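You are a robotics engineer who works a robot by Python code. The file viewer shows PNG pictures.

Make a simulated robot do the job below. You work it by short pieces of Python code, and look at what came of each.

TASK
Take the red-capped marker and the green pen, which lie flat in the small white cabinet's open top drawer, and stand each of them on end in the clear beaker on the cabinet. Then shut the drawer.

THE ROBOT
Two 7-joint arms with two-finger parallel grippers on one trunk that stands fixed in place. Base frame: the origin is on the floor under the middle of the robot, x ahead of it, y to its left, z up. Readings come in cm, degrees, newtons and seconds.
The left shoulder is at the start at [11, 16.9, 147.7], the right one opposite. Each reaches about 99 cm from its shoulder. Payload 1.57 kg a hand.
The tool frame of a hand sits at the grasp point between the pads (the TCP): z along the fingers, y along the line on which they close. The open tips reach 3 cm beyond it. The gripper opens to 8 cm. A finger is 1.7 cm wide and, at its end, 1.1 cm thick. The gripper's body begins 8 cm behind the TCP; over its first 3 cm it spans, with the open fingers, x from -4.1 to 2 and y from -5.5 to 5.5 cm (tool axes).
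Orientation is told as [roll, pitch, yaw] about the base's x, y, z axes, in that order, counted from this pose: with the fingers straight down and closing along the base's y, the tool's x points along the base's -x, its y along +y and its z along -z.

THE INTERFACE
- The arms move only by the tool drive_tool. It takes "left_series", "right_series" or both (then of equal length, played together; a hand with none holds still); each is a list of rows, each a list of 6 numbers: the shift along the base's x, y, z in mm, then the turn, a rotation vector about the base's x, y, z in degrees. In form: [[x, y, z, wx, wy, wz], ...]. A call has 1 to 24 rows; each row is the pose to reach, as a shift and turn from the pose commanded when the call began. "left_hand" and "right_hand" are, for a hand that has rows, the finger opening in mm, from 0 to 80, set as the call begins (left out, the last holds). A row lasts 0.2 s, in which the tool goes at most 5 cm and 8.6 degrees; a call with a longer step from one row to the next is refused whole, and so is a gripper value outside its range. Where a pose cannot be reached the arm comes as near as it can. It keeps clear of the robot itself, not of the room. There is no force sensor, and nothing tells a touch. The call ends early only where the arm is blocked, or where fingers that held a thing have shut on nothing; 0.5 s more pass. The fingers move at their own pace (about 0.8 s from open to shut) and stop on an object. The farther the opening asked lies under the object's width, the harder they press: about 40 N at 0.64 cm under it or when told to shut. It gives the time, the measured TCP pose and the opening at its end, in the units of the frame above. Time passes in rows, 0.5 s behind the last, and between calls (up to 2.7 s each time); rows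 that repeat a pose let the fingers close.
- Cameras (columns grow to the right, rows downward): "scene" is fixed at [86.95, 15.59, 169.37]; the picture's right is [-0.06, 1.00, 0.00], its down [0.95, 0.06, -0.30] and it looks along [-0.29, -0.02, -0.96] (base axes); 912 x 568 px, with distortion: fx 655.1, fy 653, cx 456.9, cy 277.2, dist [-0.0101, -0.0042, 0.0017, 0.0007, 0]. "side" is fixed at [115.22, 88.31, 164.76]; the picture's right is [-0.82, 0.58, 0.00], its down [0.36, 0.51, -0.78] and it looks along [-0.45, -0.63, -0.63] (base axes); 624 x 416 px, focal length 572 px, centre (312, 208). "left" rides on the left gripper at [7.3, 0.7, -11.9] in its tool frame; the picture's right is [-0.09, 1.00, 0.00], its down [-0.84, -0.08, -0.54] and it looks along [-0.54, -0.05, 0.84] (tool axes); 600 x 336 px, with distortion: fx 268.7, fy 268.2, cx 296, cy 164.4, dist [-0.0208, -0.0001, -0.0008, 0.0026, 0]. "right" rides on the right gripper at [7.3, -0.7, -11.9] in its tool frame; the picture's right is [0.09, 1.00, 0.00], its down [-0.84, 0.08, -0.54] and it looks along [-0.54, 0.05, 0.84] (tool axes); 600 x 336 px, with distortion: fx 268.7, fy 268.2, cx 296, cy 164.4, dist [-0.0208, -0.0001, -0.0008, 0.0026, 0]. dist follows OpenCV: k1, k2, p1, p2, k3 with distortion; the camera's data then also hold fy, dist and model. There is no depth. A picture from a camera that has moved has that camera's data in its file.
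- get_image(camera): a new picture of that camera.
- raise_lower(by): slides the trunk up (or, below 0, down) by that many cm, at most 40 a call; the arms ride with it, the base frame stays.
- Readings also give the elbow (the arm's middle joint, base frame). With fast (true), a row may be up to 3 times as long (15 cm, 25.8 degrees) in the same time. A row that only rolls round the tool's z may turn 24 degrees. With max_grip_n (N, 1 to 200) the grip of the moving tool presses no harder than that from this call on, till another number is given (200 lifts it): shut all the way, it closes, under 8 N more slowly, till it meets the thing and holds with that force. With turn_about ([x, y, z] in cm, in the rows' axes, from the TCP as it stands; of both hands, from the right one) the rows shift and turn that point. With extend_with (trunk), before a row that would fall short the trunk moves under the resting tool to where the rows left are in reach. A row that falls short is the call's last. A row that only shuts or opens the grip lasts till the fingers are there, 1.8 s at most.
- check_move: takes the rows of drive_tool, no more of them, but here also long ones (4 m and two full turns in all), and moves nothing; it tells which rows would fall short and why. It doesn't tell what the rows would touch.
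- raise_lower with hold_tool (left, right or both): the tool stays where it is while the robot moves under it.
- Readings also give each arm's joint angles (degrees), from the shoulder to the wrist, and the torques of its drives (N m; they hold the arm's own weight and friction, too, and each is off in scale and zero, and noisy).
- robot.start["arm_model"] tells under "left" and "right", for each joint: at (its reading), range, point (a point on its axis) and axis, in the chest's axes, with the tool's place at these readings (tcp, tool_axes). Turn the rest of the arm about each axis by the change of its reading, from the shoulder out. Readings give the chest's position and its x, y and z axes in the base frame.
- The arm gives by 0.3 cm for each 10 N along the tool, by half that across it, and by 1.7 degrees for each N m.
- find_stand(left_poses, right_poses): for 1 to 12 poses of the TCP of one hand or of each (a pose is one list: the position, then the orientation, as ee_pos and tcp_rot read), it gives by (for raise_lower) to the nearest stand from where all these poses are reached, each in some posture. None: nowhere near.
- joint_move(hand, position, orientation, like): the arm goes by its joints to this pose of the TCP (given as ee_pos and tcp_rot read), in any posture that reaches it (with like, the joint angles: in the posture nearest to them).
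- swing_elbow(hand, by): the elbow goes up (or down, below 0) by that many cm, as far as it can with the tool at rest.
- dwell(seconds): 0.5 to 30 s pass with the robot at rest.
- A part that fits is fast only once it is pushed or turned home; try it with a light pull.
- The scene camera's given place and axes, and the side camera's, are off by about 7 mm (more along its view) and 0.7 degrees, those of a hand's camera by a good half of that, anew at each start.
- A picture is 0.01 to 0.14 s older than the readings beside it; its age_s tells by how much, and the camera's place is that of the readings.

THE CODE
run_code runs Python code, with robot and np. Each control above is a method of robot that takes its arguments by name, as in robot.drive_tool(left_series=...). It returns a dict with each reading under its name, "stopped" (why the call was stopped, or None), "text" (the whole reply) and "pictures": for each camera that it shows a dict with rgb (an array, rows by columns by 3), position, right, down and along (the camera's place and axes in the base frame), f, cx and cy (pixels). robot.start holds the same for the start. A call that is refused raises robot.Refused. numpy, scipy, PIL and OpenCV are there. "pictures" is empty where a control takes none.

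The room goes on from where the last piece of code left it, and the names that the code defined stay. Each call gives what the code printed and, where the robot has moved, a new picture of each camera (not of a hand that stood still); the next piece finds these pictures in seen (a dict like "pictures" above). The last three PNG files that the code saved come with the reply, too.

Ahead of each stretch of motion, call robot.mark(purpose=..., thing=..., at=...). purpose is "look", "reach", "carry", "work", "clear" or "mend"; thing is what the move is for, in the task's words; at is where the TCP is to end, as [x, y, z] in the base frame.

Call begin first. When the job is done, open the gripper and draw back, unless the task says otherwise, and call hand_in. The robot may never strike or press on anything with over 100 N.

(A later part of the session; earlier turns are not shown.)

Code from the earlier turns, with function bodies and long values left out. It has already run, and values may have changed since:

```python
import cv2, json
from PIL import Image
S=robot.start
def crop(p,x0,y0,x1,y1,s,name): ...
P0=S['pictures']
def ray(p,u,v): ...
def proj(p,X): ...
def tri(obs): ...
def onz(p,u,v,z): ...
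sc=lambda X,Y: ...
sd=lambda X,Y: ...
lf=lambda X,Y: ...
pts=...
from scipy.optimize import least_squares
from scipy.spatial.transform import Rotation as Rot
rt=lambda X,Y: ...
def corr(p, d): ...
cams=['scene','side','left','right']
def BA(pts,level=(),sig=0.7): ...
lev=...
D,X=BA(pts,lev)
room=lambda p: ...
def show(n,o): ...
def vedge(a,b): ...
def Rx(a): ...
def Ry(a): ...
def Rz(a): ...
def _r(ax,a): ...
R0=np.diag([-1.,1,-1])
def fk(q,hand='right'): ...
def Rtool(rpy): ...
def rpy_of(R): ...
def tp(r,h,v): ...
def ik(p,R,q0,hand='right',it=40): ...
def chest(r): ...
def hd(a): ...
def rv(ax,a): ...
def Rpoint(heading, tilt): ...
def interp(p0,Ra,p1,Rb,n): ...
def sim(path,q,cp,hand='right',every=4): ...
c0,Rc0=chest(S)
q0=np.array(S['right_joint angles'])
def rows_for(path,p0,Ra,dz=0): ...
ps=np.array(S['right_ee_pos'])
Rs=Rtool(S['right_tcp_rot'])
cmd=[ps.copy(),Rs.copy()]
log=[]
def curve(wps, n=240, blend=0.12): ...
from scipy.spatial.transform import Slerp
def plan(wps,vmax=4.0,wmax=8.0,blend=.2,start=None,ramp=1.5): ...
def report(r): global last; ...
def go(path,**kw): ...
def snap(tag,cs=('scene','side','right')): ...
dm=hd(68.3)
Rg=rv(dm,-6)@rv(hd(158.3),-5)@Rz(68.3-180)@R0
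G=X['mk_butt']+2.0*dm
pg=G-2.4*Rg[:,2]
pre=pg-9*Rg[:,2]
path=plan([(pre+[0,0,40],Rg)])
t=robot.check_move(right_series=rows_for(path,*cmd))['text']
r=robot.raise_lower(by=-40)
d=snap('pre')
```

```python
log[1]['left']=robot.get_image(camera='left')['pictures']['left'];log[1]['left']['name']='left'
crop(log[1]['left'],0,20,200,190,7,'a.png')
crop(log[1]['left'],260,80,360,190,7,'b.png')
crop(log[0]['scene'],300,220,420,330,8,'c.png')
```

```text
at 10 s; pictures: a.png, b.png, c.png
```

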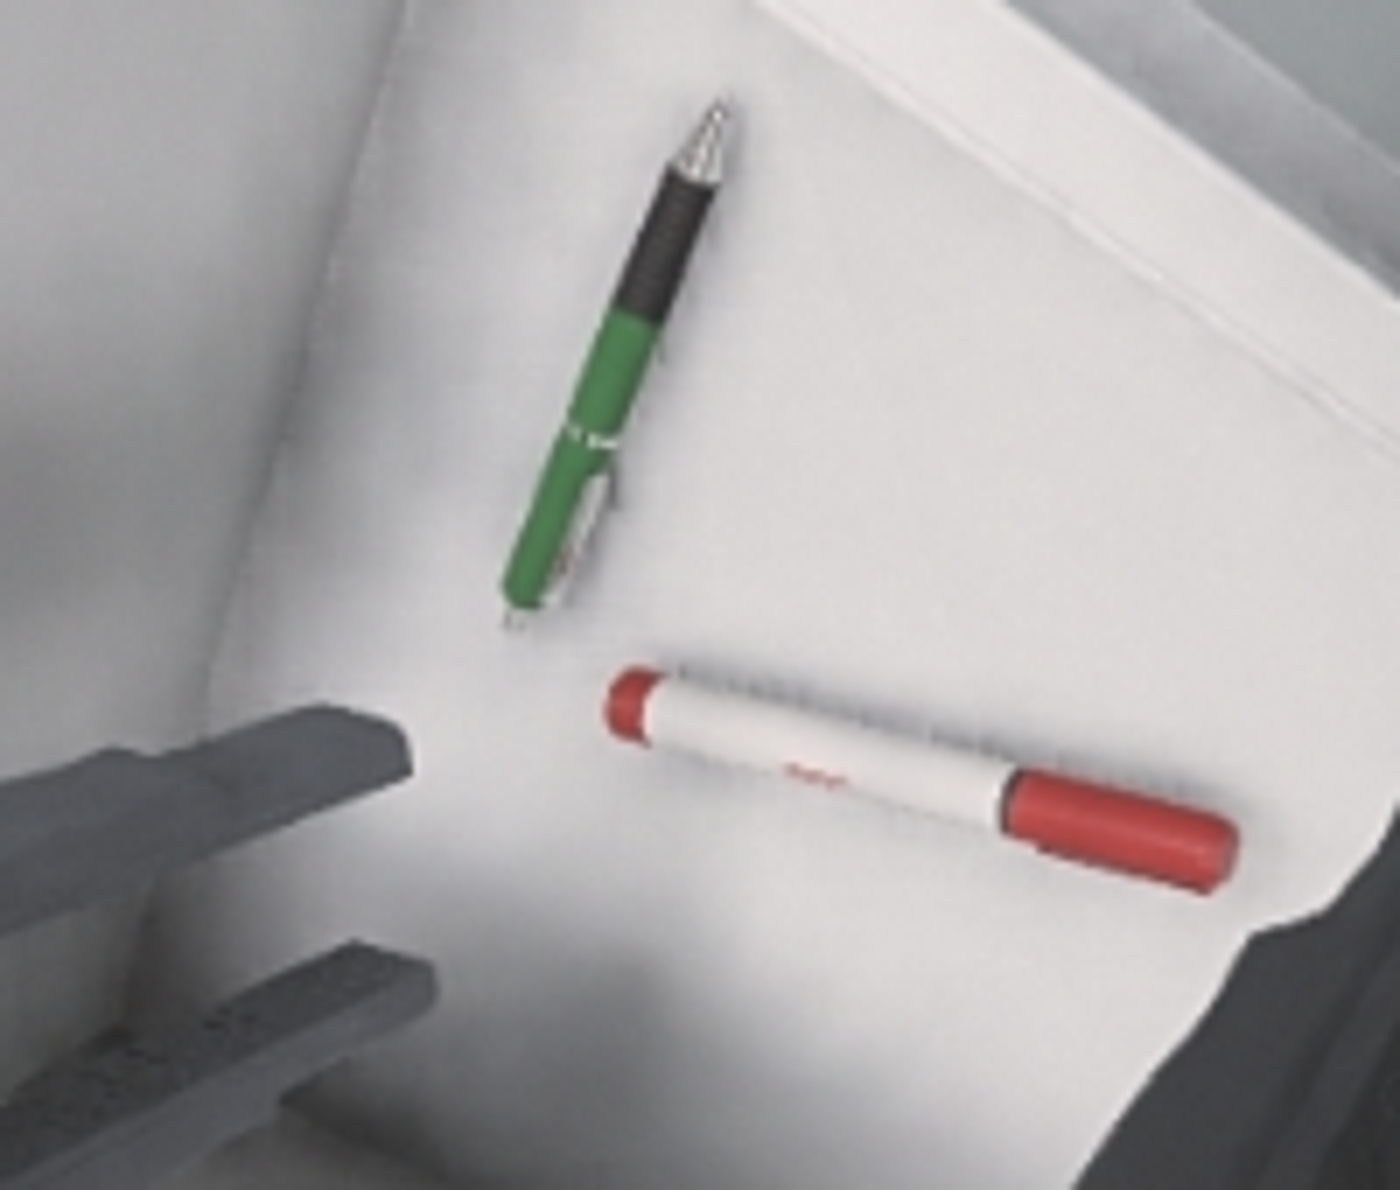

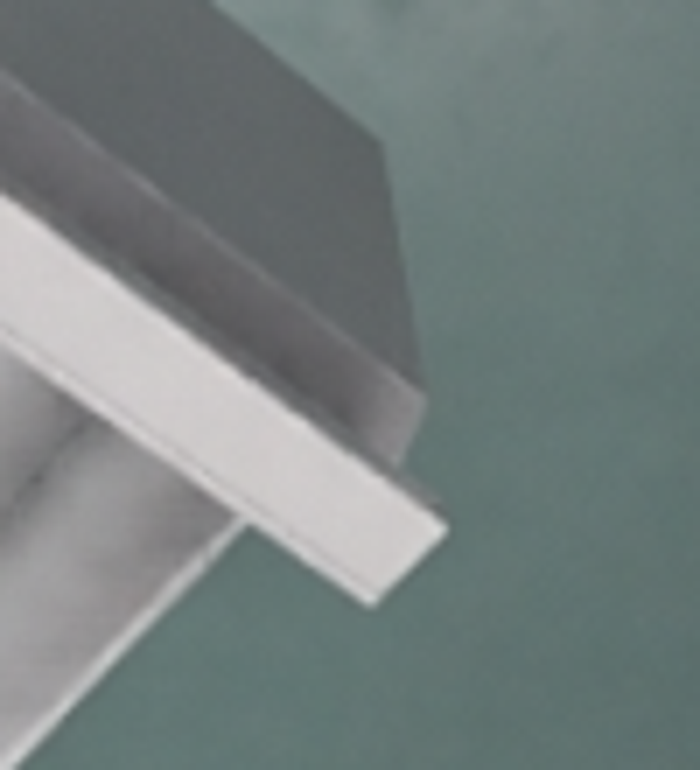

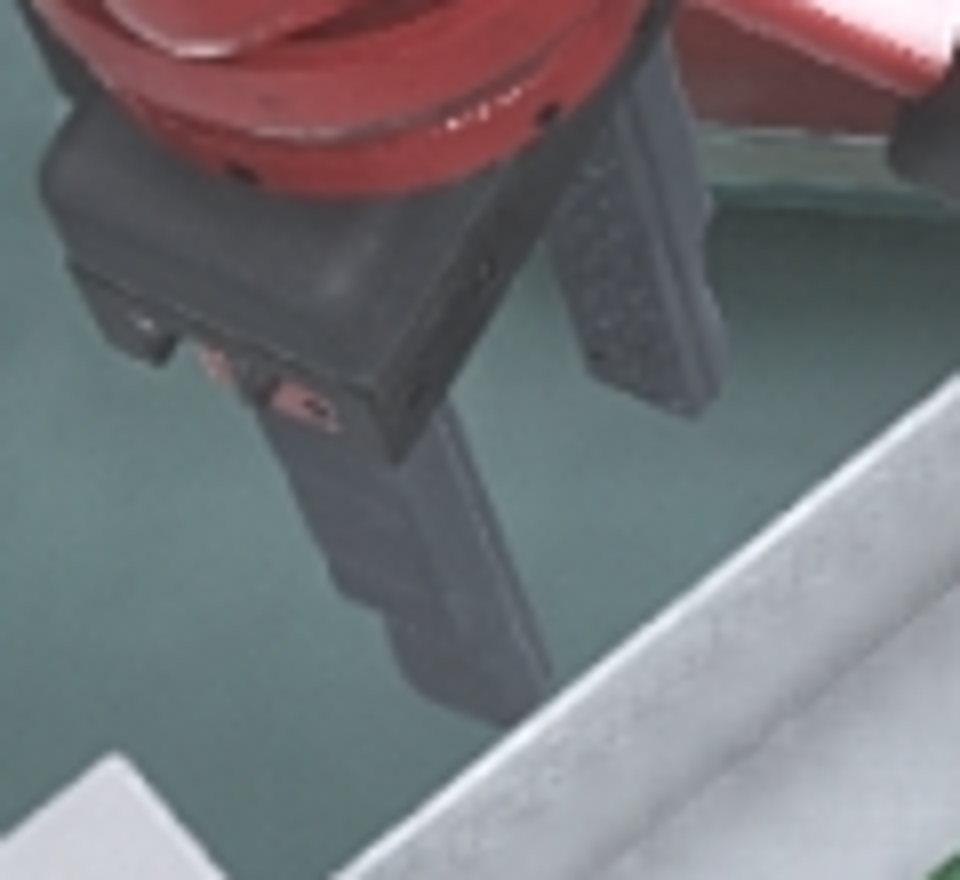

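```python
h0=lambda X,Y:(log[0]['right'],100+X/4,Y/4)
h1=lambda X,Y:(log[1]['right'],60+X/4,Y/4)
l1=lambda X,Y:(log[1]['left'],X/7,20+Y/7)
l1b=lambda X,Y:(log[1]['left'],260+X/7,80+Y/7)
pts['pen_tip']+=[h0(436,149),h1(241,248),l1(725,98)]
pts['pen_butt']+=[h0(672,275),h1(875,540),l1(511,627)]
pts['pen_ring']+=[h0(576,224),h1(636,430),l1(593,435)]
pts['pen_cone']=[h0(462,163),h1(333,289),l1(694,172),sc(425,365)]
pts['pen_grip']=[h0(521,196),h1(495,366),l1(638,316),sc(384,397)]
pts['mk_butt']+=[h0(690,231),h1(921,445),l1(616,701)]
pts['mk_cap']+=[l1(1229,857)]
pts['mk_joint']=[sc(428,595),h0(702,51),l1(1013,801),rt(364,177)]
pts['mk_plug']=[h0(692,216),h1(923,411),l1(657,709),sc(309,534)]
pts['cab_cornerR'].append(h0(703,568))
pts['front_R_out'].append(h0(48,197));pts['front_R_in'].append(h0(96,220))
pts['front_L_out'].append(l1b(449,529));pts['front_L_in'].append(l1b(371,607))
pts['cab_back']=[(P0['scene'],142/3,200+985/3),(P0['side'],162/2,396/2),(P0['right'],150+33/4,100+213/4),(log[0]['right'],450,219.5)]
pts['rack1']=[(P0['scene'],553/3,200+647/3),(P0['side'],327/2,341/2),(P0['right'],150+373/4,100+113/4),(log[0]['right'],413.5,207.5)]
# fingertip corners: (reading, hand, sx, sy, picture, u, v)
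tips=[(S,'left',1,1,P0['scene'],789,177),(S,'left',-1,1,P0['scene'],791,193),(S,'left',-1,-1,P0['scene'],693.6,186.4),
(S,'left',-1,-1,P0['side'],370+160/7,866/7),(S,'left',1,-1,P0['side'],370+208/7,845/7),
(S,'right',1,-1,P0['right'],150+298/4,100+84/4),(S,'right',-1,-1,P0['right'],150+303/4,100+178/4),
(S,'right',1,1,P0['right'],150+846/4,100+130/4),(S,'right',-1,1,P0['right'],150+823/4,100+222/4),
(S,'left',1,-1,*lf(663,477)),(S,'left',-1,-1,*lf(686,573)),(S,'left',1,1,P0['left'],366.5,106.5),(S,'left',-1,1,P0['left'],365.5,131),
(log[1]['r'],'right',1,-1,*h1(799,497)),(log[1]['r'],'right',1,1,*h1(1066,519)),(log[1]['r'],'right',-1,1,*h1(1050,610)),
(log[1]['r'],'right',1,-1,*l1(414,773)),(log[1]['r'],'right',-1,1,*l1(355,940)),(log[1]['r'],'right',1,1,*l1(432,963)),
(log[0]['r'],'right',-1,-1,log[0]['scene'],300+587/8,220+370/8),(log[0]['r'],'right',1,-1,log[0]['scene'],300+695/8,220+420/8)]
def fproj(p,d,Xp):
    Rm=np.stack([p['right'],p['down'],p['along']],1)
    c=Rm.T@(Xp-p['position'])-d[:3];w=np.radians(d[3:]);c=c-np.array([w[1]*c[2]-w[2]*c[1],w[2]*c[0]-w[0]*c[2],w[0]*c[1]-w[1]*c[0]])
    x,y=c[0]/c[2],c[1]/c[2];k=p.get('dist',np.zeros(5));r2=x*x+y*y;g=1+k[0]*r2+k[1]*r2*r2
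    return np.array([p['f']*(x*g+2*k[2]*x*y+k[3]*(r2+2*x*x))+p['cx'],p.get('fy',p['f'])*(y*g+k[2]*(r2+2*y*y)+2*k[3]*x*y)+p['cy']])
def BA2(pts,tips,level,sig=.5,quiet=False):
    names=list(pts)
    hp=list({id(o[0]):0 for k in names for o in pts[k] if o[0]['name'] in('left','right')})
    n0=27+6*len(hp)
    x0=np.concatenate([np.zeros(n0)]+[tri(pts[k])[0] for k in names])
    def dd(x,p,own=False):
        i=cams.index(p['name']);d=x[6*i:6*i+6]
        if id(p) in hp and not own: j=27+6*hp.index(id(p));d=d+x[j:j+6]
        return d
    TR=[(np.array(r[h+'_ee_pos']),Rtool(r[h+'_tcp_rot'])) for r,h,*_ in tips]
    def tres(x):
        out=[]
        for (r,h,sx,sy,p,u,v),(a,R) in zip(tips,TR):
            Xp=a+R@[sx*(.85+x[24]),sy*(r[h+'_gripper_width']/2+x[25]),3+x[26]]
            out.append(fproj(p,dd(x,p,p['name']==h),Xp)-[u,v])
        return out
    def f(x):
        r=[x[6*i:6*i+6]/((1 if i<2 else .6)*np.array([.4,.4,.7,.45,.45,.45])) for i in range(4)]
        r.append(x[24:27]/[.05,.1,.15]);r.append(x[27:n0]/np.tile([.06]*3+[.1]*3,len(hp)))
        Xs={k:x[n0+3*i:n0+3+3*i] for i,k in enumerate(names)}
        for k in names:
            for p,u,v in pts[k]: r.append((fproj(p,dd(x,p),Xs[k])-[u,v])/sig)
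        r+= [e/.8 for e in tres(x)]
        r.append([(Xs[a][2]-Xs[b][2])/0.1 for a,b in level])
        return np.concatenate(r)
    s=least_squares(f,x0,loss='soft_l1',f_scale=2);x=s.x;sd_=np.sqrt(np.diag(np.linalg.inv(s.jac.T@s.jac)))
    D={c:x[6*i:6*i+6] for i,c in enumerate(cams)};Xs={k:x[n0+3*i:n0+3+3*i] for i,k in enumerate(names)}
    for c in cams: print(c,D[c].round(2))
    print('tip',x[24:27].round(2),sd_[24:27].round(2),[round(float(np.linalg.norm(e)),1) for e in tres(x)])
    print(x[27:n0].reshape(-1,6).round(2))
    for i,k in enumerate(names):
        print(k,Xs[k].round(2),sd_[n0+3*i:n0+3*i+3].round(2),[round(float(np.linalg.norm(fproj(p,dd(x,p),Xs[k])-[u,v])),1) for p,u,v in pts[k]])
    return D,Xs
lev.append(('cab_back','cab_cornerR'))
D,X=BA2(pts,tips,lev)
```

```text
scene [-0.66 -0.26  0.1   0.31  0.13 -0.44]
side [-0.41  0.05  0.48 -0.33  0.26 -0.18]
left [-0.19  0.41  0.68 -0.06  0.27  0.16]
right [ 0.21 -0.33  0.22  0.1   0.14  0.02]
tip [-0.06  0.07 -0.08] [0.01 0.02 0.13] [0.5, 0.7, 0.4, 0.4, 0.5, 0.2, 0.3, 0.8, 0.9, 0.2, 0.2, 0.3, 0.4, 0.5, 0.7, 0.6, 0.3, 0.4, 0.5, 0.2, 0.8]
[[ 0.   -0.01 -0.02  0.02 -0.02  0.02]
 [-0.01  0.    0.01  0.03 -0.02  0.03]
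 [-0.02  0.02  0.02 -0.03 -0.01  0.  ]
 [-0.03 -0.01  0.03  0.    0.05 -0.01]
 [ 0.02  0.01 -0.   -0.03  0.03 -0.02]]
pen_tip [56.13 11.78 54.43] [0.07 0.07 0.18] [0.3, 0.1, 0.5, 1.3, 0.3, 0.1]
pen_butt [66.05  1.81 54.4 ] [0.06 0.08 0.18] [0.2, 0.5, 0.5, 0.7, 0.3, 0.6, 0.5]
pen_ring [62.    6.02 54.62] [0.06 0.08 0.2 ] [0.5, 1.0, 0.3, 0.2, 0.4, 0.4]
mk_butt [67.81  3.81 54.91] [0.06 0.08 0.19] [0.9, 0.4, 0.4, 0.2, 0.2, 0.2, 0.6]
mk_cap [72.92 16.42 54.86] [0.08 0.07 0.19] [0.4, 0.7, 0.5, 0.1, 0.2]
mk_joint [71.12 11.9  54.95] [0.08 0.08 0.21] [0.5, 0.3, 0.6, 0.6]
cab_cornerR [63.73 -8.1  72.43] [0.07 0.08 0.18] [0.6, 0.3, 0.4, 0.7, 0.1]
cab_cornerL [91.34 19.55 72.4 ] [0.08 0.08 0.18] [0.4, 0.3, 0.6]
front_R_out [43.78 14.41 69.35] [0.1  0.09 0.18] [0.3, 0.5, 0.4]
front_R_in [45.   13.15 69.32] [0.09 0.08 0.18] [0.3, 0.1, 0.2]
front_L_out [68.9  39.64 69.33] [0.07 0.06 0.17] [0.3, 0.3, 0.3, 0.1, 0.5]
front_L_in [70.19 38.42 69.28] [0.08 0.06 0.17] [0.3, 0.2, 0.5, 0.3, 0.3]
beaker_top [88.99 12.02 81.97] [0.07 0.08 0.22] [0.1, 0.2]
beaker_bot [89.17 11.9  72.4 ] [0.09 0.09 0.19] [0.5, 0.9]
wallL_front [69.71 37.16 65.57] [0.09 0.08 0.21] [0.3, 1.5, 0.2, 2.1]
floor_cornerR [47.01 13.92 54.96] [0.15 0.12 0.33] [0.1, 0.1]
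beaker_spout [85.94 14.23 82.45] [0.07 0.07 0.18] [0.5, 0.5, 0.3]
pen_cone [57.35 10.57 54.42] [0.07 0.07 0.19] [0.2, 0.2, 0.2, 0.2]
pen_grip [59.76  8.22 54.64] [0.07 0.07 0.21] [0.4, 0.3, 0.5, 1.3]
mk_plug [68.08  4.55 54.85] [0.06 0.08 0.22] [0.2, 0.1, 0.2, 0.5]
cab_back [ 96.81 -40.96  72.45] [0.12 0.14 0.19] [0.2, 0.4, 0.1, 0.2]
rack1 [ 81.23 -18.51  87.95] [0.08 0.09 0.18] [0.1, 0.4, 0.4, 0.4]
at 10 s; pictures: none, as the robot has not moved
```

```python
cmd[0]=cmd[0]+[-.13,-.07,.26]
dm=hd(68.0)
Rg=rv(dm,-6)@rv(hd(158),-5)@Rz(68.0-180-.3)@R0
G=np.array([67.81,3.81,54.87])+2.0*dm
pg=G-2.45*Rg[:,2]
path=plan([(pg,Rg)],vmax=2.0);print(len(path))
t=robot.check_move(right_series=rows_for(path,*cmd))['text'];print(t)
if 'every row' in t:
    robot.mark(purpose='reach',thing='red-capped marker',at=[float(a) for a in pg.round(1)])
    go(path,right_hand=32)
    d=snap('atmarker',('scene','side','right','left'))
    crop(d['left'],20,70,200,170,7,'a.png');crop(d['right'],200,0,400,200,5,'b.png')
```

```text
6
every row is in reach
stopped None t 11.6 pos [68.21, 5.4, 57.15] rot [6.1, 4.8, -112.0] w 3.22 q [10.0, 29.1, -21.5, -1.8, -4.2, -24.5, 146.1]
  cmd [68.24  5.56 57.3 ] [   6.     5.  -111.8] left [60.67, 37.5, 82.02] [41.3, 36.49, 103.59] chest [0.29, 0.06, 98.95] tq [1.59, 12.34, -1.23, 2.88, -0.16, -0.08, -0.07]
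at 12 s; pictures: scene, right, side, a.png, b.png
```

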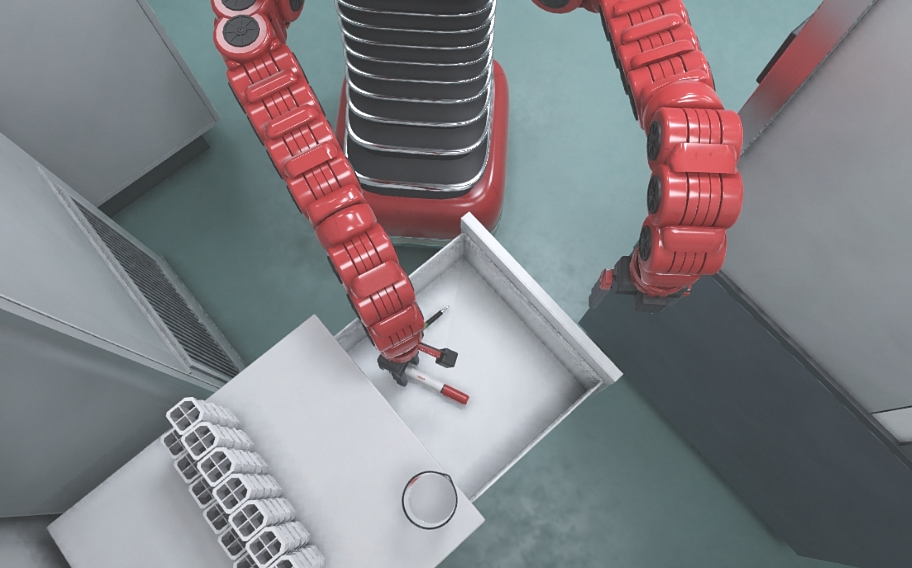

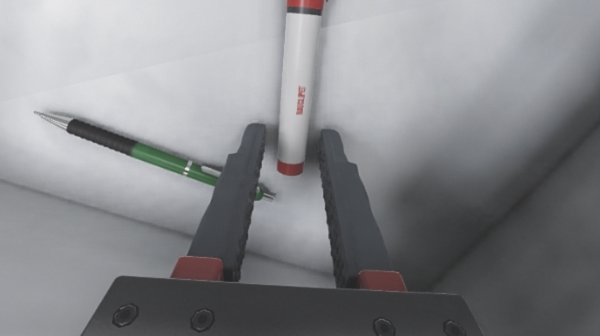

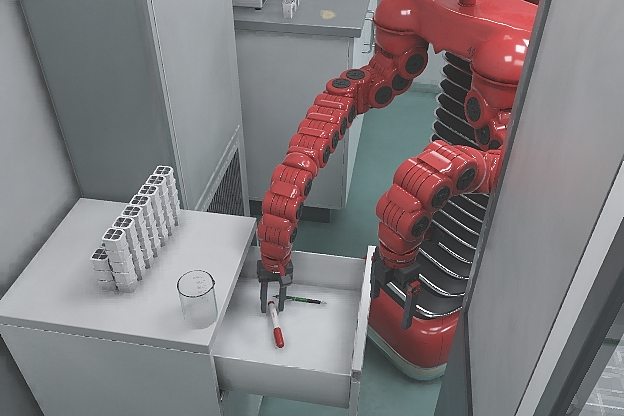

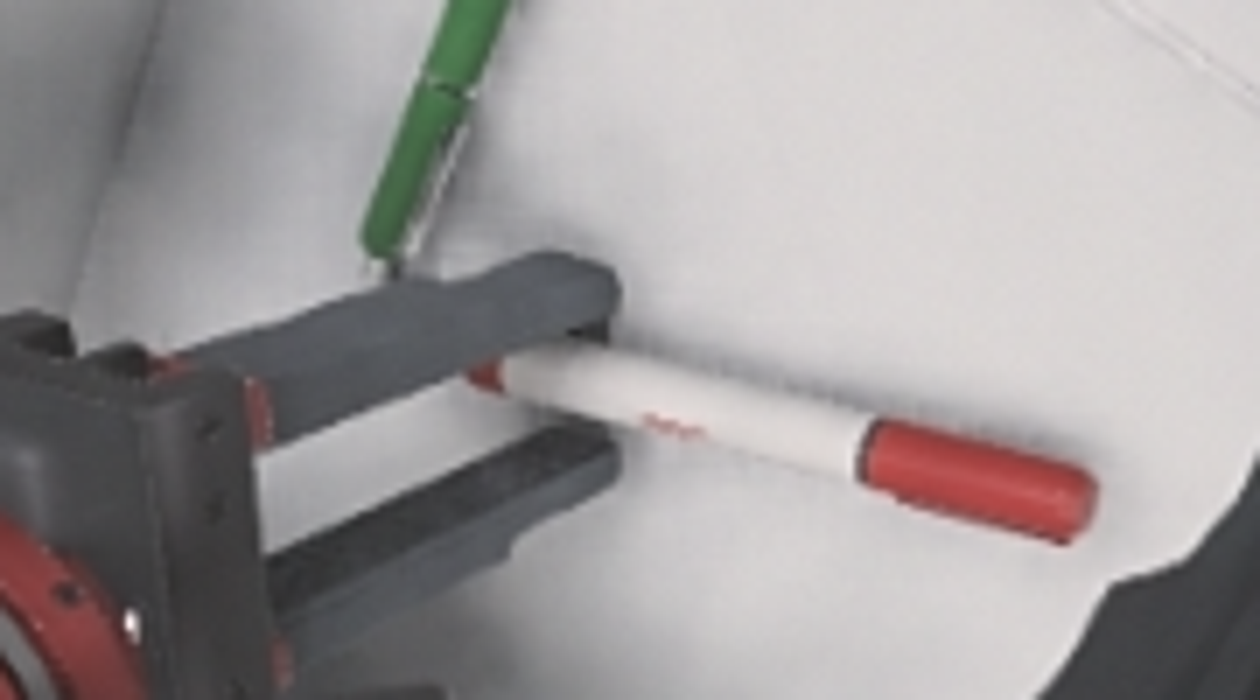

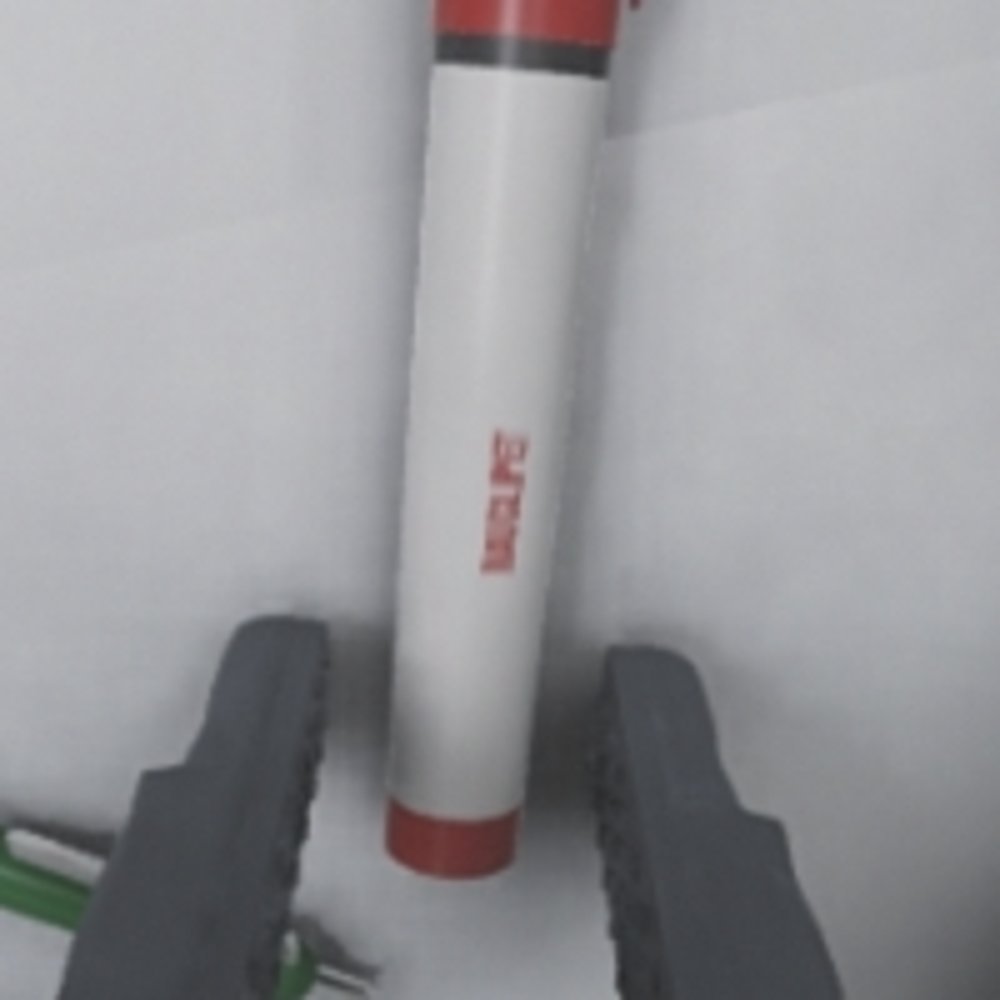

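```python
r=go([(cmd[0],cmd[1])],right_hand=0,max_grip_n=25)
d=snap('heldmarker',('right','left'))
C0={c:corr(P0[c],D[c]) for c in cams}
# rim fit
def rimpts(p,cx,cy,ax,ay,th=0):
    g=p['rgb'].astype(np.float32).mean(2);out=[]
    from scipy.ndimage import map_coordinates
    for a in np.radians(np.arange(0,360,6)):
        s=np.linspace(.8,1.2,81);u=cx+ax*s*np.cos(a);v=cy+ay*s*np.sin(a)
        val=map_coordinates(g,[v-.5,u-.5],order=3);i=val.argmin()
        if val[i]<np.median(val)-20: out.append((u[i],v[i]))
    return out
rs=rimpts(P0['scene'],429.7,500,27,28.5);rd=rimpts(P0['side'],196,283.6,18,13.3)
def fr(x):
    e=[]
    for p,pp,o in((C0['scene'],rs,0),(C0['side'],rd,1)):
        for u,v in pp:
            a,b=ray(p,u,v);Q=a+b*(x[2]-a[2])/b[2];e.append(np.linalg.norm(Q[:2]-x[:2])-x[3])
    return e
s=least_squares(fr,[89,12,82,3.4],loss='soft_l1',f_scale=.05);print('rim',s.x.round(2),np.std(s.fun))
B=s.x.copy()
def overlay(p,x0,y0,x1,y1,s,name,curves):
    im=np.array(Image.fromarray(p['rgb'][y0:y1,x0:x1]).resize(((x1-x0)*s,(y1-y0)*s),Image.BICUBIC));pc=corr(p,D[p['name']])
    for cu in curves:
        for u,v in proj(pc,cu): cv2.circle(im,(int((u-x0)*s),int((v-y0)*s)),2,(0,0,255),-1)
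    Image.fromarray(im).save(name)
circ=lambda z,r:[np.array([B[0],B[1],z])+r*hd(a) for a in range(0,360,15)]
overlay(P0['scene'],390,460,470,540,10,'a.png',[circ(B[2],B[3]),circ(72.45,3.2)])
overlay(P0['side'],165,260,235,340,10,'b.png',[circ(B[2],B[3]),circ(72.45,3.2)])
```

```text
stopped None t 12.8 pos [68.22, 5.39, 57.18] rot [6.0, 4.7, -112.0] w 1.58 q [9.7, 29.1, -21.3, -1.7, -4.3, -24.6, 145.9]
  cmd [68.24  5.56 57.3 ] [   6.     5.  -111.8] left [60.67, 37.49, 82.01] [41.3, 36.49, 103.59] chest [0.28, 0.06, 98.95] tq [1.74, 9.95, -0.86, 0.86, -0.13, -0.54, -0.07]
rim [89.   12.04 82.04  3.44] 0.08286108577747184
at 13 s; pictures: scene, right, side, a.png, b.png
```

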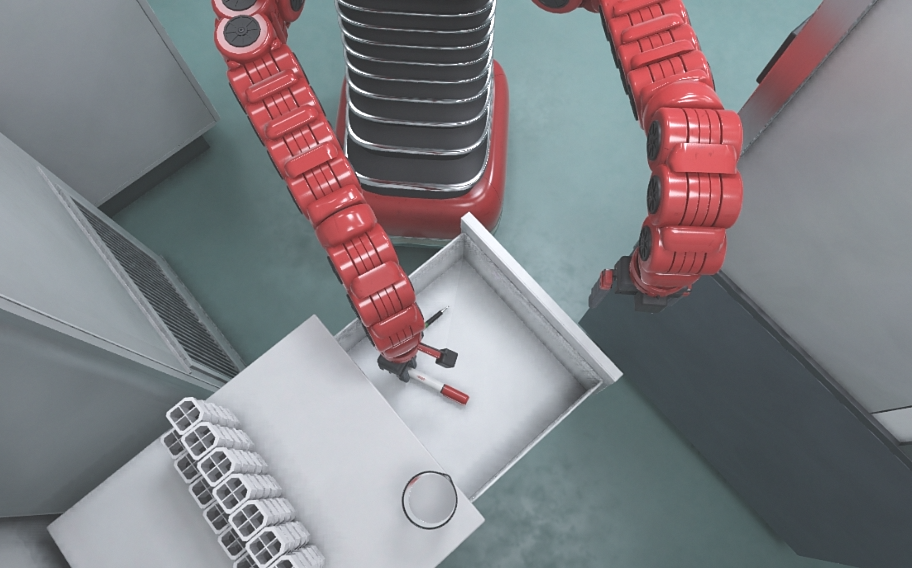

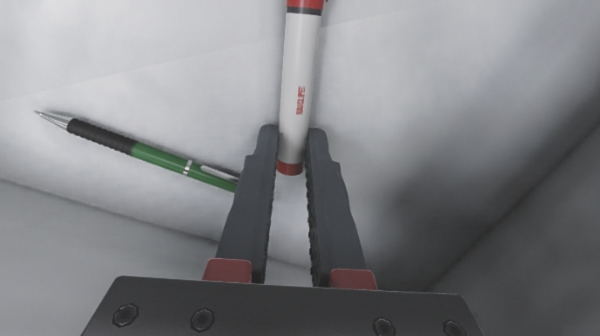

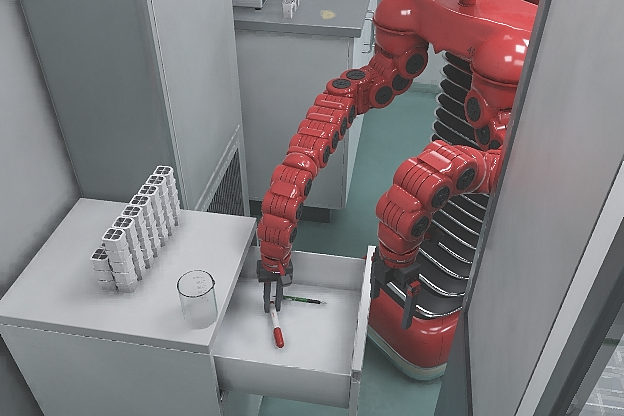

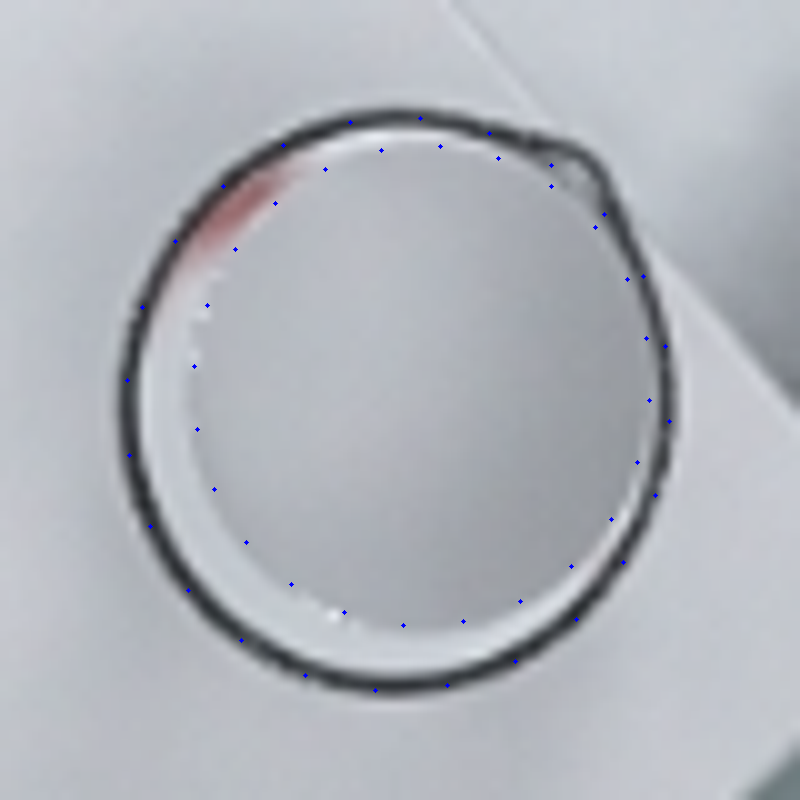

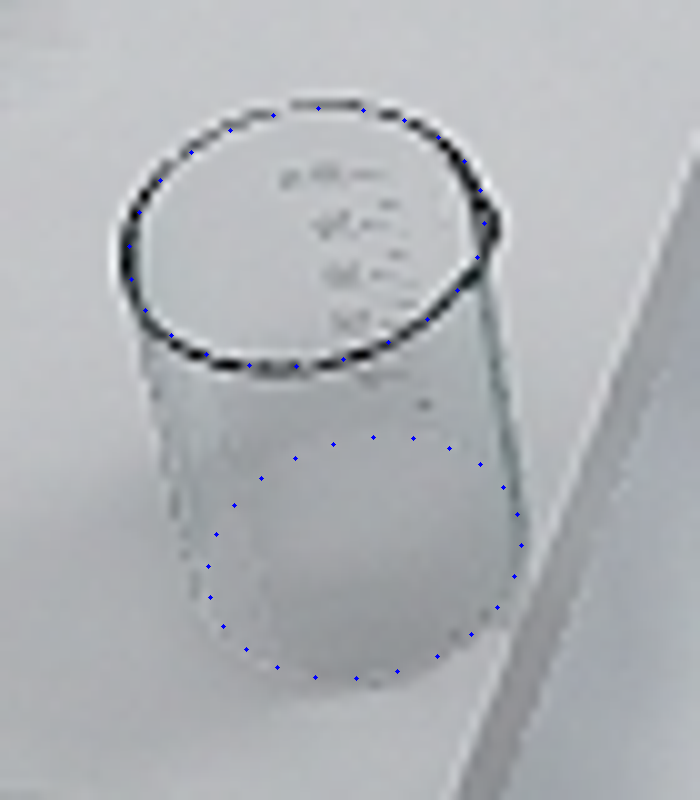

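```python
O=X['cab_cornerR']*[1,1,0];U=(X['cab_cornerL']-X['cab_cornerR'])*[1,1,0];U/=np.linalg.norm(U);N=np.array([-U[1],U[0],0]);Z=np.array([0,0,1.])
W=np.stack([U,N,Z],1);base=lambda u,n,z:O+W@[u,n,z]
for k in ['front_R_out','front_L_out','front_R_in','wallL_front','floor_cornerR','pen_tip','pen_butt']:print(k,room(X[k]))
boxes={'top':([0,-47,70.3],[39.1,0,72.45]),'sideR':([0,-47,0],[1.7,0,72]),'sideL':([37.4,-47,0],[39.1,0,72]),'floor':([2.8,-10,53],[36.7,28.5,53.95]),
'wallR':([2.8,-10,53],[3.8,28.5,65.7]),'wallL':([35.6,-10,53],[36.7,28.5,65.7]),'front':([1.7,28.2,48],[37.6,30.1,69.35]),
'racks':([2,-28,72],[31,-17,88]),'hood':([23.5,49,0],[120,130,220]),'fridge':([-80,-100,0],[-9.5,-22,200]),'beaker':([28.6,-7.2,72],[35.6,.2,82.4]),'lefthand':([24,28.5,79],[36,41,112])}
def bd(Pw,b):
    q=(Pw-O)@W;return np.linalg.norm(np.maximum(np.maximum(np.array(b[0])-q,q-b[1]),0),axis=1)
def grid(xs,ys,zs,r=0): return [(x,y,z,r) for x in xs for y in ys for z in zs]
def hull(w):
    ls=np.linspace
    return {'fingers':np.array(grid([-.85,.85],[-w/2-1.1,-w/2,w/2,w/2+1.1],ls(-8,3,23))),
    'body':np.array(grid(ls(-2,2,3),ls(-4.3,4.3,5),ls(-12,-8,5))+grid([-4.1],[-1.6,1.6],ls(-12,-8,5))),
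    'wrist':np.array(grid([0],[0],[-14.5],3.8)+grid([0],[0],[-18,-21.5],5)),'cam':np.array([(7.6,-.7,-12.6,2.4)])}
def clear(path,w,obj=None,start=None):
    st=start or cmd
    H=hull(w)
    if obj is not None: H['obj']=np.array([np.r_[obj[0]+(obj[1]-obj[0])*t,obj[2]] for t in np.linspace(0,1,15)])
    best={};prev=st
    for i,cur in enumerate(path):
        for p,R in interp(prev[0],prev[1],cur[0],cur[1],3):
            for k,A in H.items():
                Pw=p+A[:,:3]@R.T
                for n,b in boxes.items():
                    v=(bd(Pw,b)-A[:,3]).min()
                    if v<best.get((k,n),(4,0))[0]:best[(k,n)]=(round(float(v),2),i)
        prev=cur
    print(best)
pm=np.array(last['right_ee_pos']);Rm_=Rtool(last['right_tcp_rot'])
mk=[Rm_.T@(X['mk_butt']-pm),Rm_.T@(X['mk_cap']-pm),.95];print(np.round(mk[0],2),np.round(mk[1],2))
def place(obj,low,lean,leanhd,heading):
    # tool pose that puts the object's free end at low, its top leaning towards leanhd
    dt=(obj[1]-obj[0]);dt/=np.linalg.norm(dt)
    dw=-(np.cos(np.radians(lean))*Z+np.sin(np.radians(lean))*hd(leanhd))
    def fr(a,b):
        b=b-a*(a@b);b/=np.linalg.norm(b);return np.stack([a,b,np.cross(a,b)],1)
    R=fr(dw,hd(heading))@fr(dt,Z.copy()).T
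    return np.array(low)-R@obj[1],R
Bc=np.array([89.0,12.02,0])
hi=place(mk,Bc+[0,0,84.5],8,10,18)
fin=place(mk,Bc-1.65*hd(10)+[0,0,73.15],20,10,18)
print(hi[0],rpy_of(hi[1]),fin[0],rpy_of(fin[1]))
sl=lambda Ra,Rb,t:Rot.from_rotvec(Rot.from_matrix(Rb@Ra.T).as_rotvec()*t).as_matrix()@Ra
w1=(cmd[0]+1.5*N+[0,0,9],cmd[1])
w2=(cmd[0]+3*N+1*U+[0,0,22],sl(cmd[1],hi[1],.17))
w3=(np.array([77.5,9.3,91]),sl(cmd[1],hi[1],.58))
path=plan([w1,w2,w3,hi],vmax=4.5,wmax=8.2);print(len(path))
clear(path,1.6,mk)
q=sim(path+interp(*hi,*fin,4),np.array(last['right_joint angles']),chest(last),every=2)
print(robot.check_move(right_series=rows_for(path[1::2]+[hi]+interp(*hi,*fin,4),*cmd))['text'])
```

```text
front_R_out [ 1.8 30.  69.4]
front_L_out [37.4 30.1 69.3]
front_R_in [ 1.8 28.3 69.3]
wallL_front [36.3 27.7 65.6]
floor_cornerR [ 3.8 27.4 55. ]
pen_tip [ 8.7 19.4 54.4]
pen_butt [ 8.7  5.4 54.4]
[-1.8  -0.02  2.14] [11.75 -0.12  3.3 ]
[88.4794024  11.63329346 96.6900805 ] [  6.9612526  -77.12999046  11.11525548] [89.36792091 11.7727257  85.19348871] [  7.861115   -65.13280728  10.6771653 ]
21
{('fingers', 'floor'): (0.58, 0), ('body', 'top'): (2.58, 0), ('body', 'wallR'): (3.64, 0), ('wrist', 'top'): (3.28, 0), ('obj', 'floor'): (0.59, 0), ('obj', 'beaker'): (-0.17, 17)}
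1 [67.6  6.2 62.7] [ 13.  30. -24.  -0.  -1. -27. 147.] 0.0
3 [67.   7.3 71.3] [ 16.  34. -29.   1.   0. -31. 146.] 0.01
5 [67.3  8.4 79.3] [ 15.  37. -30.   2.  -0. -33. 138.] 0.02
7 [70.1  8.7 82.9] [ 11.  37. -29.   2. -10. -33. 125.] 0.0
9 [73.1  8.9 86.1] [ 10.  37. -29.   2. -18. -31. 113.] 0.0
11 [76.1  9.2 89.4] [ 11.  37. -30.   3. -24. -29. 100.] 0.0
13 [79.1  9.6 91.8] [ 14.  37. -31.   2. -29. -25.  89.] 0.0
15 [82.1 10.3 93.4] [ 17.  37. -31.   1. -31. -20.  79.] 0.01
17 [85.1 10.9 94.9] [ 17.  37. -29.  -0. -32. -15.  66.] 0.0
19 [88.  11.5 96.4] [ 13.  37. -24.  -2. -27.  -9.  47.] 0.02
21 [88.7 11.7 93.8] [  9.  37. -21.  -4. -22.  -7.  40.] 0.01
23 [89.1 11.7 88.1] [  1.  36. -15.  -5. -16.  -6.  31.] 0.01
24 [89.4 11.8 85.2] [ -3.  35. -12.  -4. -12.  -8.  23.] 0.01
every row is in reach
at 13 s; pictures: scene, side
```

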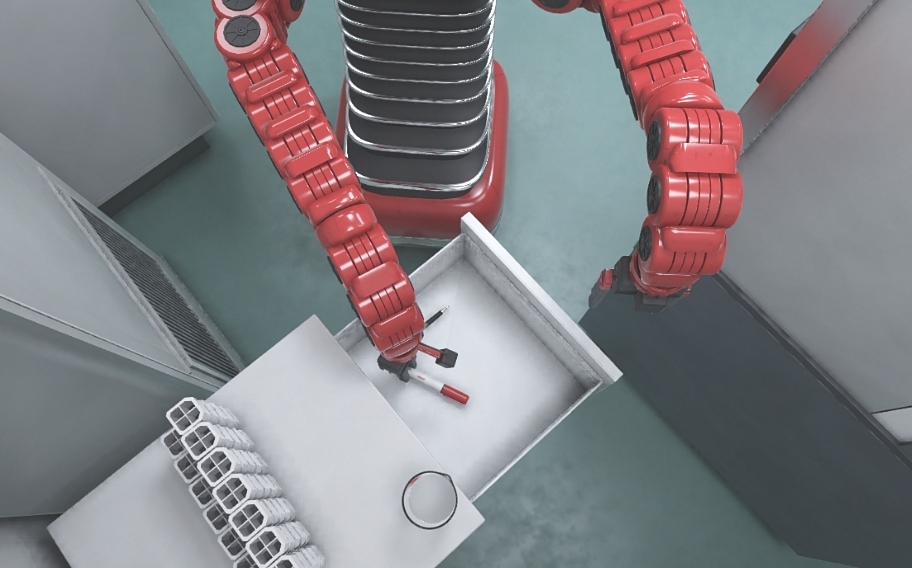

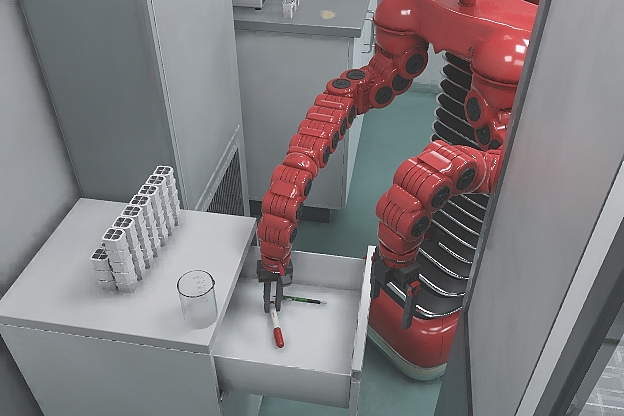

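```python
hi=place(mk,Bc+[0,0,85.5],7,10,18)
w3=(np.array([76.5,9.3,92.5]),sl(cmd[1],hi[1],.58))
w4=(np.array([83.5,10.5,97.6]),sl(cmd[1],hi[1],.86))
path=plan([w1,w2,w3,w4,hi],vmax=4.5,wmax=8.2);print(len(path))
clear(path,1.6,mk)
print([(p+R@mk[1]).round(1).tolist() for p,R in path[12:]])
q=sim(path,np.array(last['right_joint angles']),chest(last),every=2)
t=robot.check_move(right_series=rows_for(path,*cmd))['text'];print(t)
low=min(bd((p+R@mk[1])[None],boxes['beaker'])[0] for p,R in path);print(low)
if 'every row' in t and low>2.5:
    robot.mark(purpose='carry',thing='red-capped marker',at=[float(a) for a in fin[0].round(1)])
    go(path)
    d=snap('markerhigh',('scene','side','right'))
    def axis(r,obj): return [tp(r,'right',obj[0]+(obj[1]-obj[0])*t) for t in np.linspace(0,1,8)]
    overlay(d['scene'],370,440,490,560,8,'a.png',[circ(B[2],B[3]),axis(last,mk)])
    overlay(d['side'],140,200,260,340,7,'b.png',[circ(B[2],B[3]),axis(last,mk)])
```

```text
21
{('fingers', 'floor'): (0.58, 0), ('body', 'top'): (2.58, 0), ('body', 'wallR'): (3.64, 0), ('wrist', 'top'): (3.28, 0), ('obj', 'floor'): (0.59, 0), ('obj', 'beaker'): (2.14, 19)}
[[74.8, 16.7, 82.8], [76.2, 16.0, 83.4], [77.7, 15.3, 83.9], [79.4, 14.5, 84.4], [81.2, 13.8, 85.1], [83.2, 13.1, 85.6], [85.7, 12.6, 85.5], [88.1, 12.2, 85.5], [89.0, 12.0, 85.5]]
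1 [67.6  6.2 62.7] [ 13.  30. -24.  -0.  -1. -27. 147.] 0.0
3 [67.   7.3 71.4] [ 16.  34. -29.   1.   0. -31. 146.] 0.01
5 [67.2  8.4 79.4] [ 15.  37. -30.   2.  -0. -33. 138.] 0.02
7 [69.8  8.7 83.3] [ 12.  37. -30.   3. -10. -33. 126.] 0.0
9 [72.5  8.9 87. ] [ 11.  37. -30.   3. -19. -32. 113.] 0.0
11 [75.2  9.2 90.7] [ 13.  37. -31.   4. -25. -30. 100.] 0.0
13 [78.   9.6 93.6] [ 16.  37. -32.   3. -29. -26.  88.] 0.0
15 [80.9 10.1 95.7] [ 20.  37. -33.   3. -31. -22.  77.] 0.01
17 [83.9 10.6 97.5] [ 21.  37. -31.   2. -30. -16.  63.] 0.0
19 [87.6 11.4 97.7] [ 15.  37. -25.  -1. -27.  -9.  47.] 0.01
20 [88.3 11.6 97.7] [ 13.  37. -23.  -2. -25.  -8.  42.] 0.02
every row is in reach
3.090550228185222
stopped None t 17.6 pos [88.37, 11.69, 97.74] rot [6.4, -77.9, 11.4] w 1.57 q [13.3, 33.9, -23.5, 2.1, -24.0, -11.0, 33.5]
  cmd [88.27 11.6  97.68] [  6.9 -78.1  11.2] left [60.69, 37.49, 82.0] [41.01, 37.15, 104.4] chest [0.4, 0.05, 99.11] tq [1.49, 12.64, 1.36, 3.96, -0.47, 0.67, 0.0]
at 18 s; pictures: scene, right, side, a.png, b.png
```

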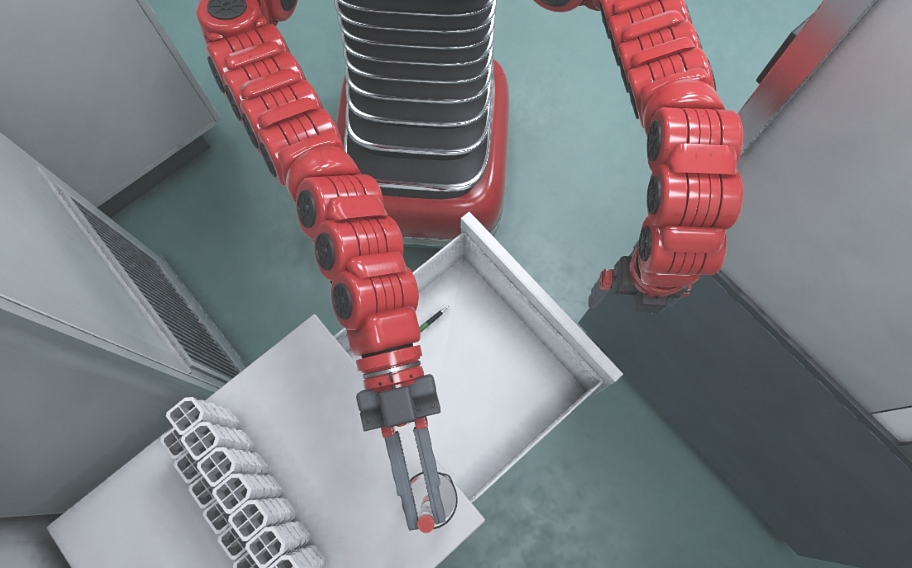

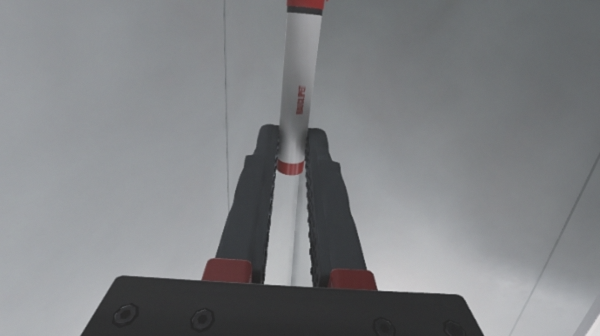

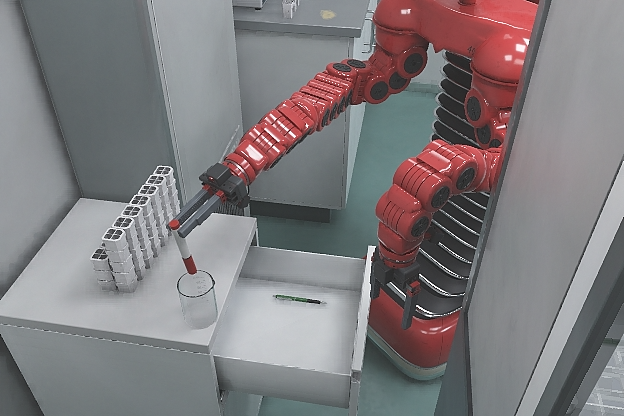

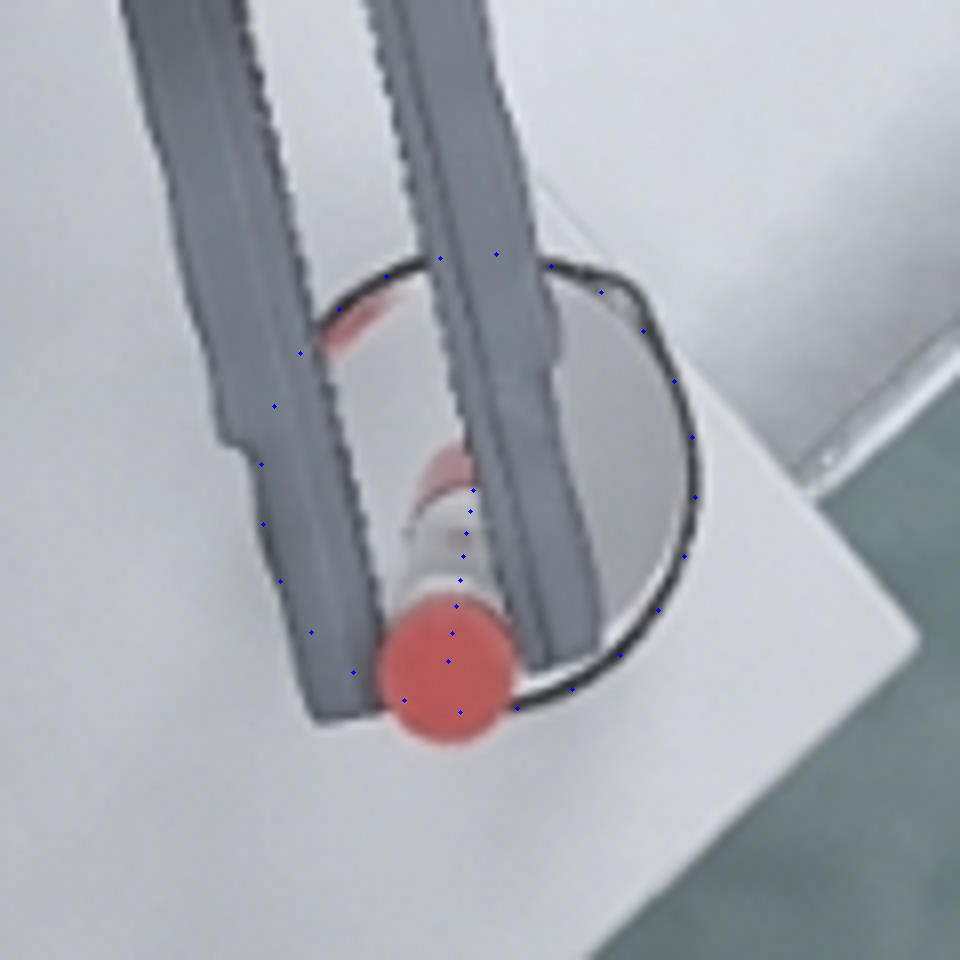

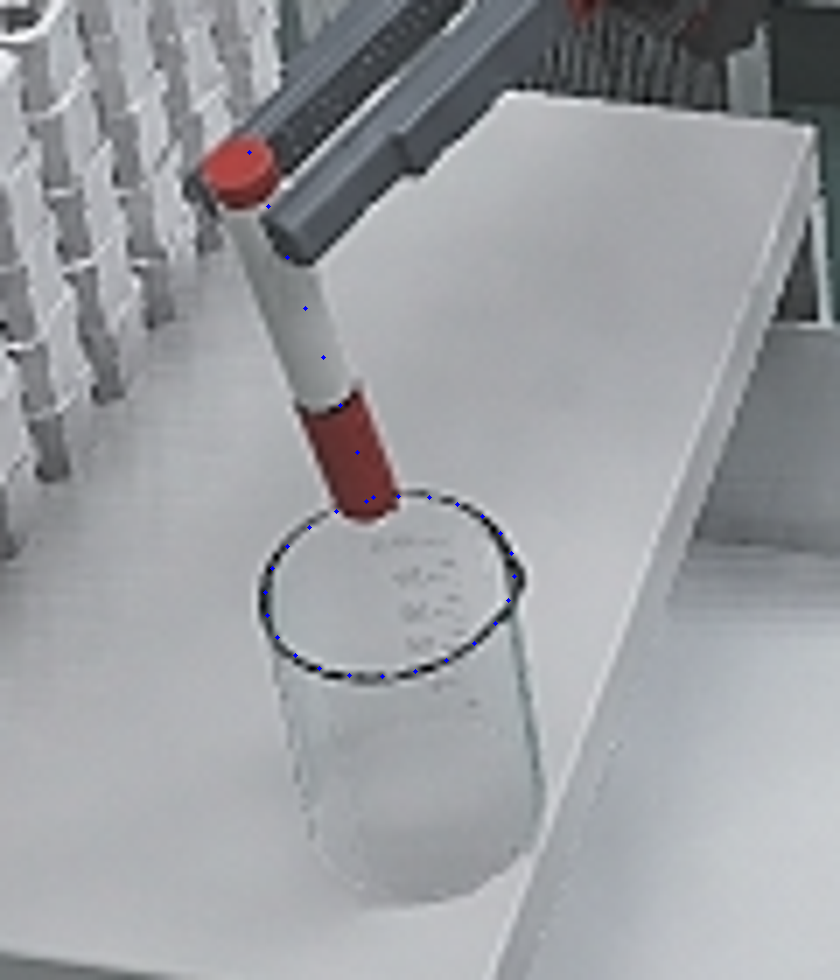

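```python
fin=place(mk,Bc-1.65*hd(10)+[0,0,73.3],20,10,18)
path=plan([fin],vmax=2.0,ramp=2);print(len(path))
t=robot.check_move(right_series=rows_for(path,*cmd))['text'];print(t)
if 'every row' in t:
    robot.mark(purpose='carry',thing='red-capped marker',at=[float(a) for a in fin[0].round(1)])
    go(path)
    d=snap('markerin',('scene','side','right'))
    print(tp(last,'right',mk[1]))
    overlay(d['scene'],370,440,490,560,8,'a.png',[circ(B[2],B[3]),axis(last,mk)])
    overlay(d['side'],140,230,260,340,8,'b.png',[circ(B[2],B[3]),circ(72.45,3.2),axis(last,mk)])
```

```text
9
every row is in reach
stopped None t 20.0 pos [89.41, 11.69, 85.3] rot [8.4, -65.3, 10.1] w 1.57 q [1.7, 32.2, -15.2, 0.4, -12.7, -11.0, 21.4]
  cmd [89.37 11.77 85.34] [  7.9 -65.1  10.7] left [60.62, 37.52, 82.02] [41.27, 36.9, 103.42] chest [0.33, 0.23, 98.18] tq [0.77, 7.69, -0.08, 1.72, -0.16, -1.19, -0.01]
[87.44313877 11.70684399 73.25218694]
at 20 s; pictures: scene, right, side, a.png, b.png
```

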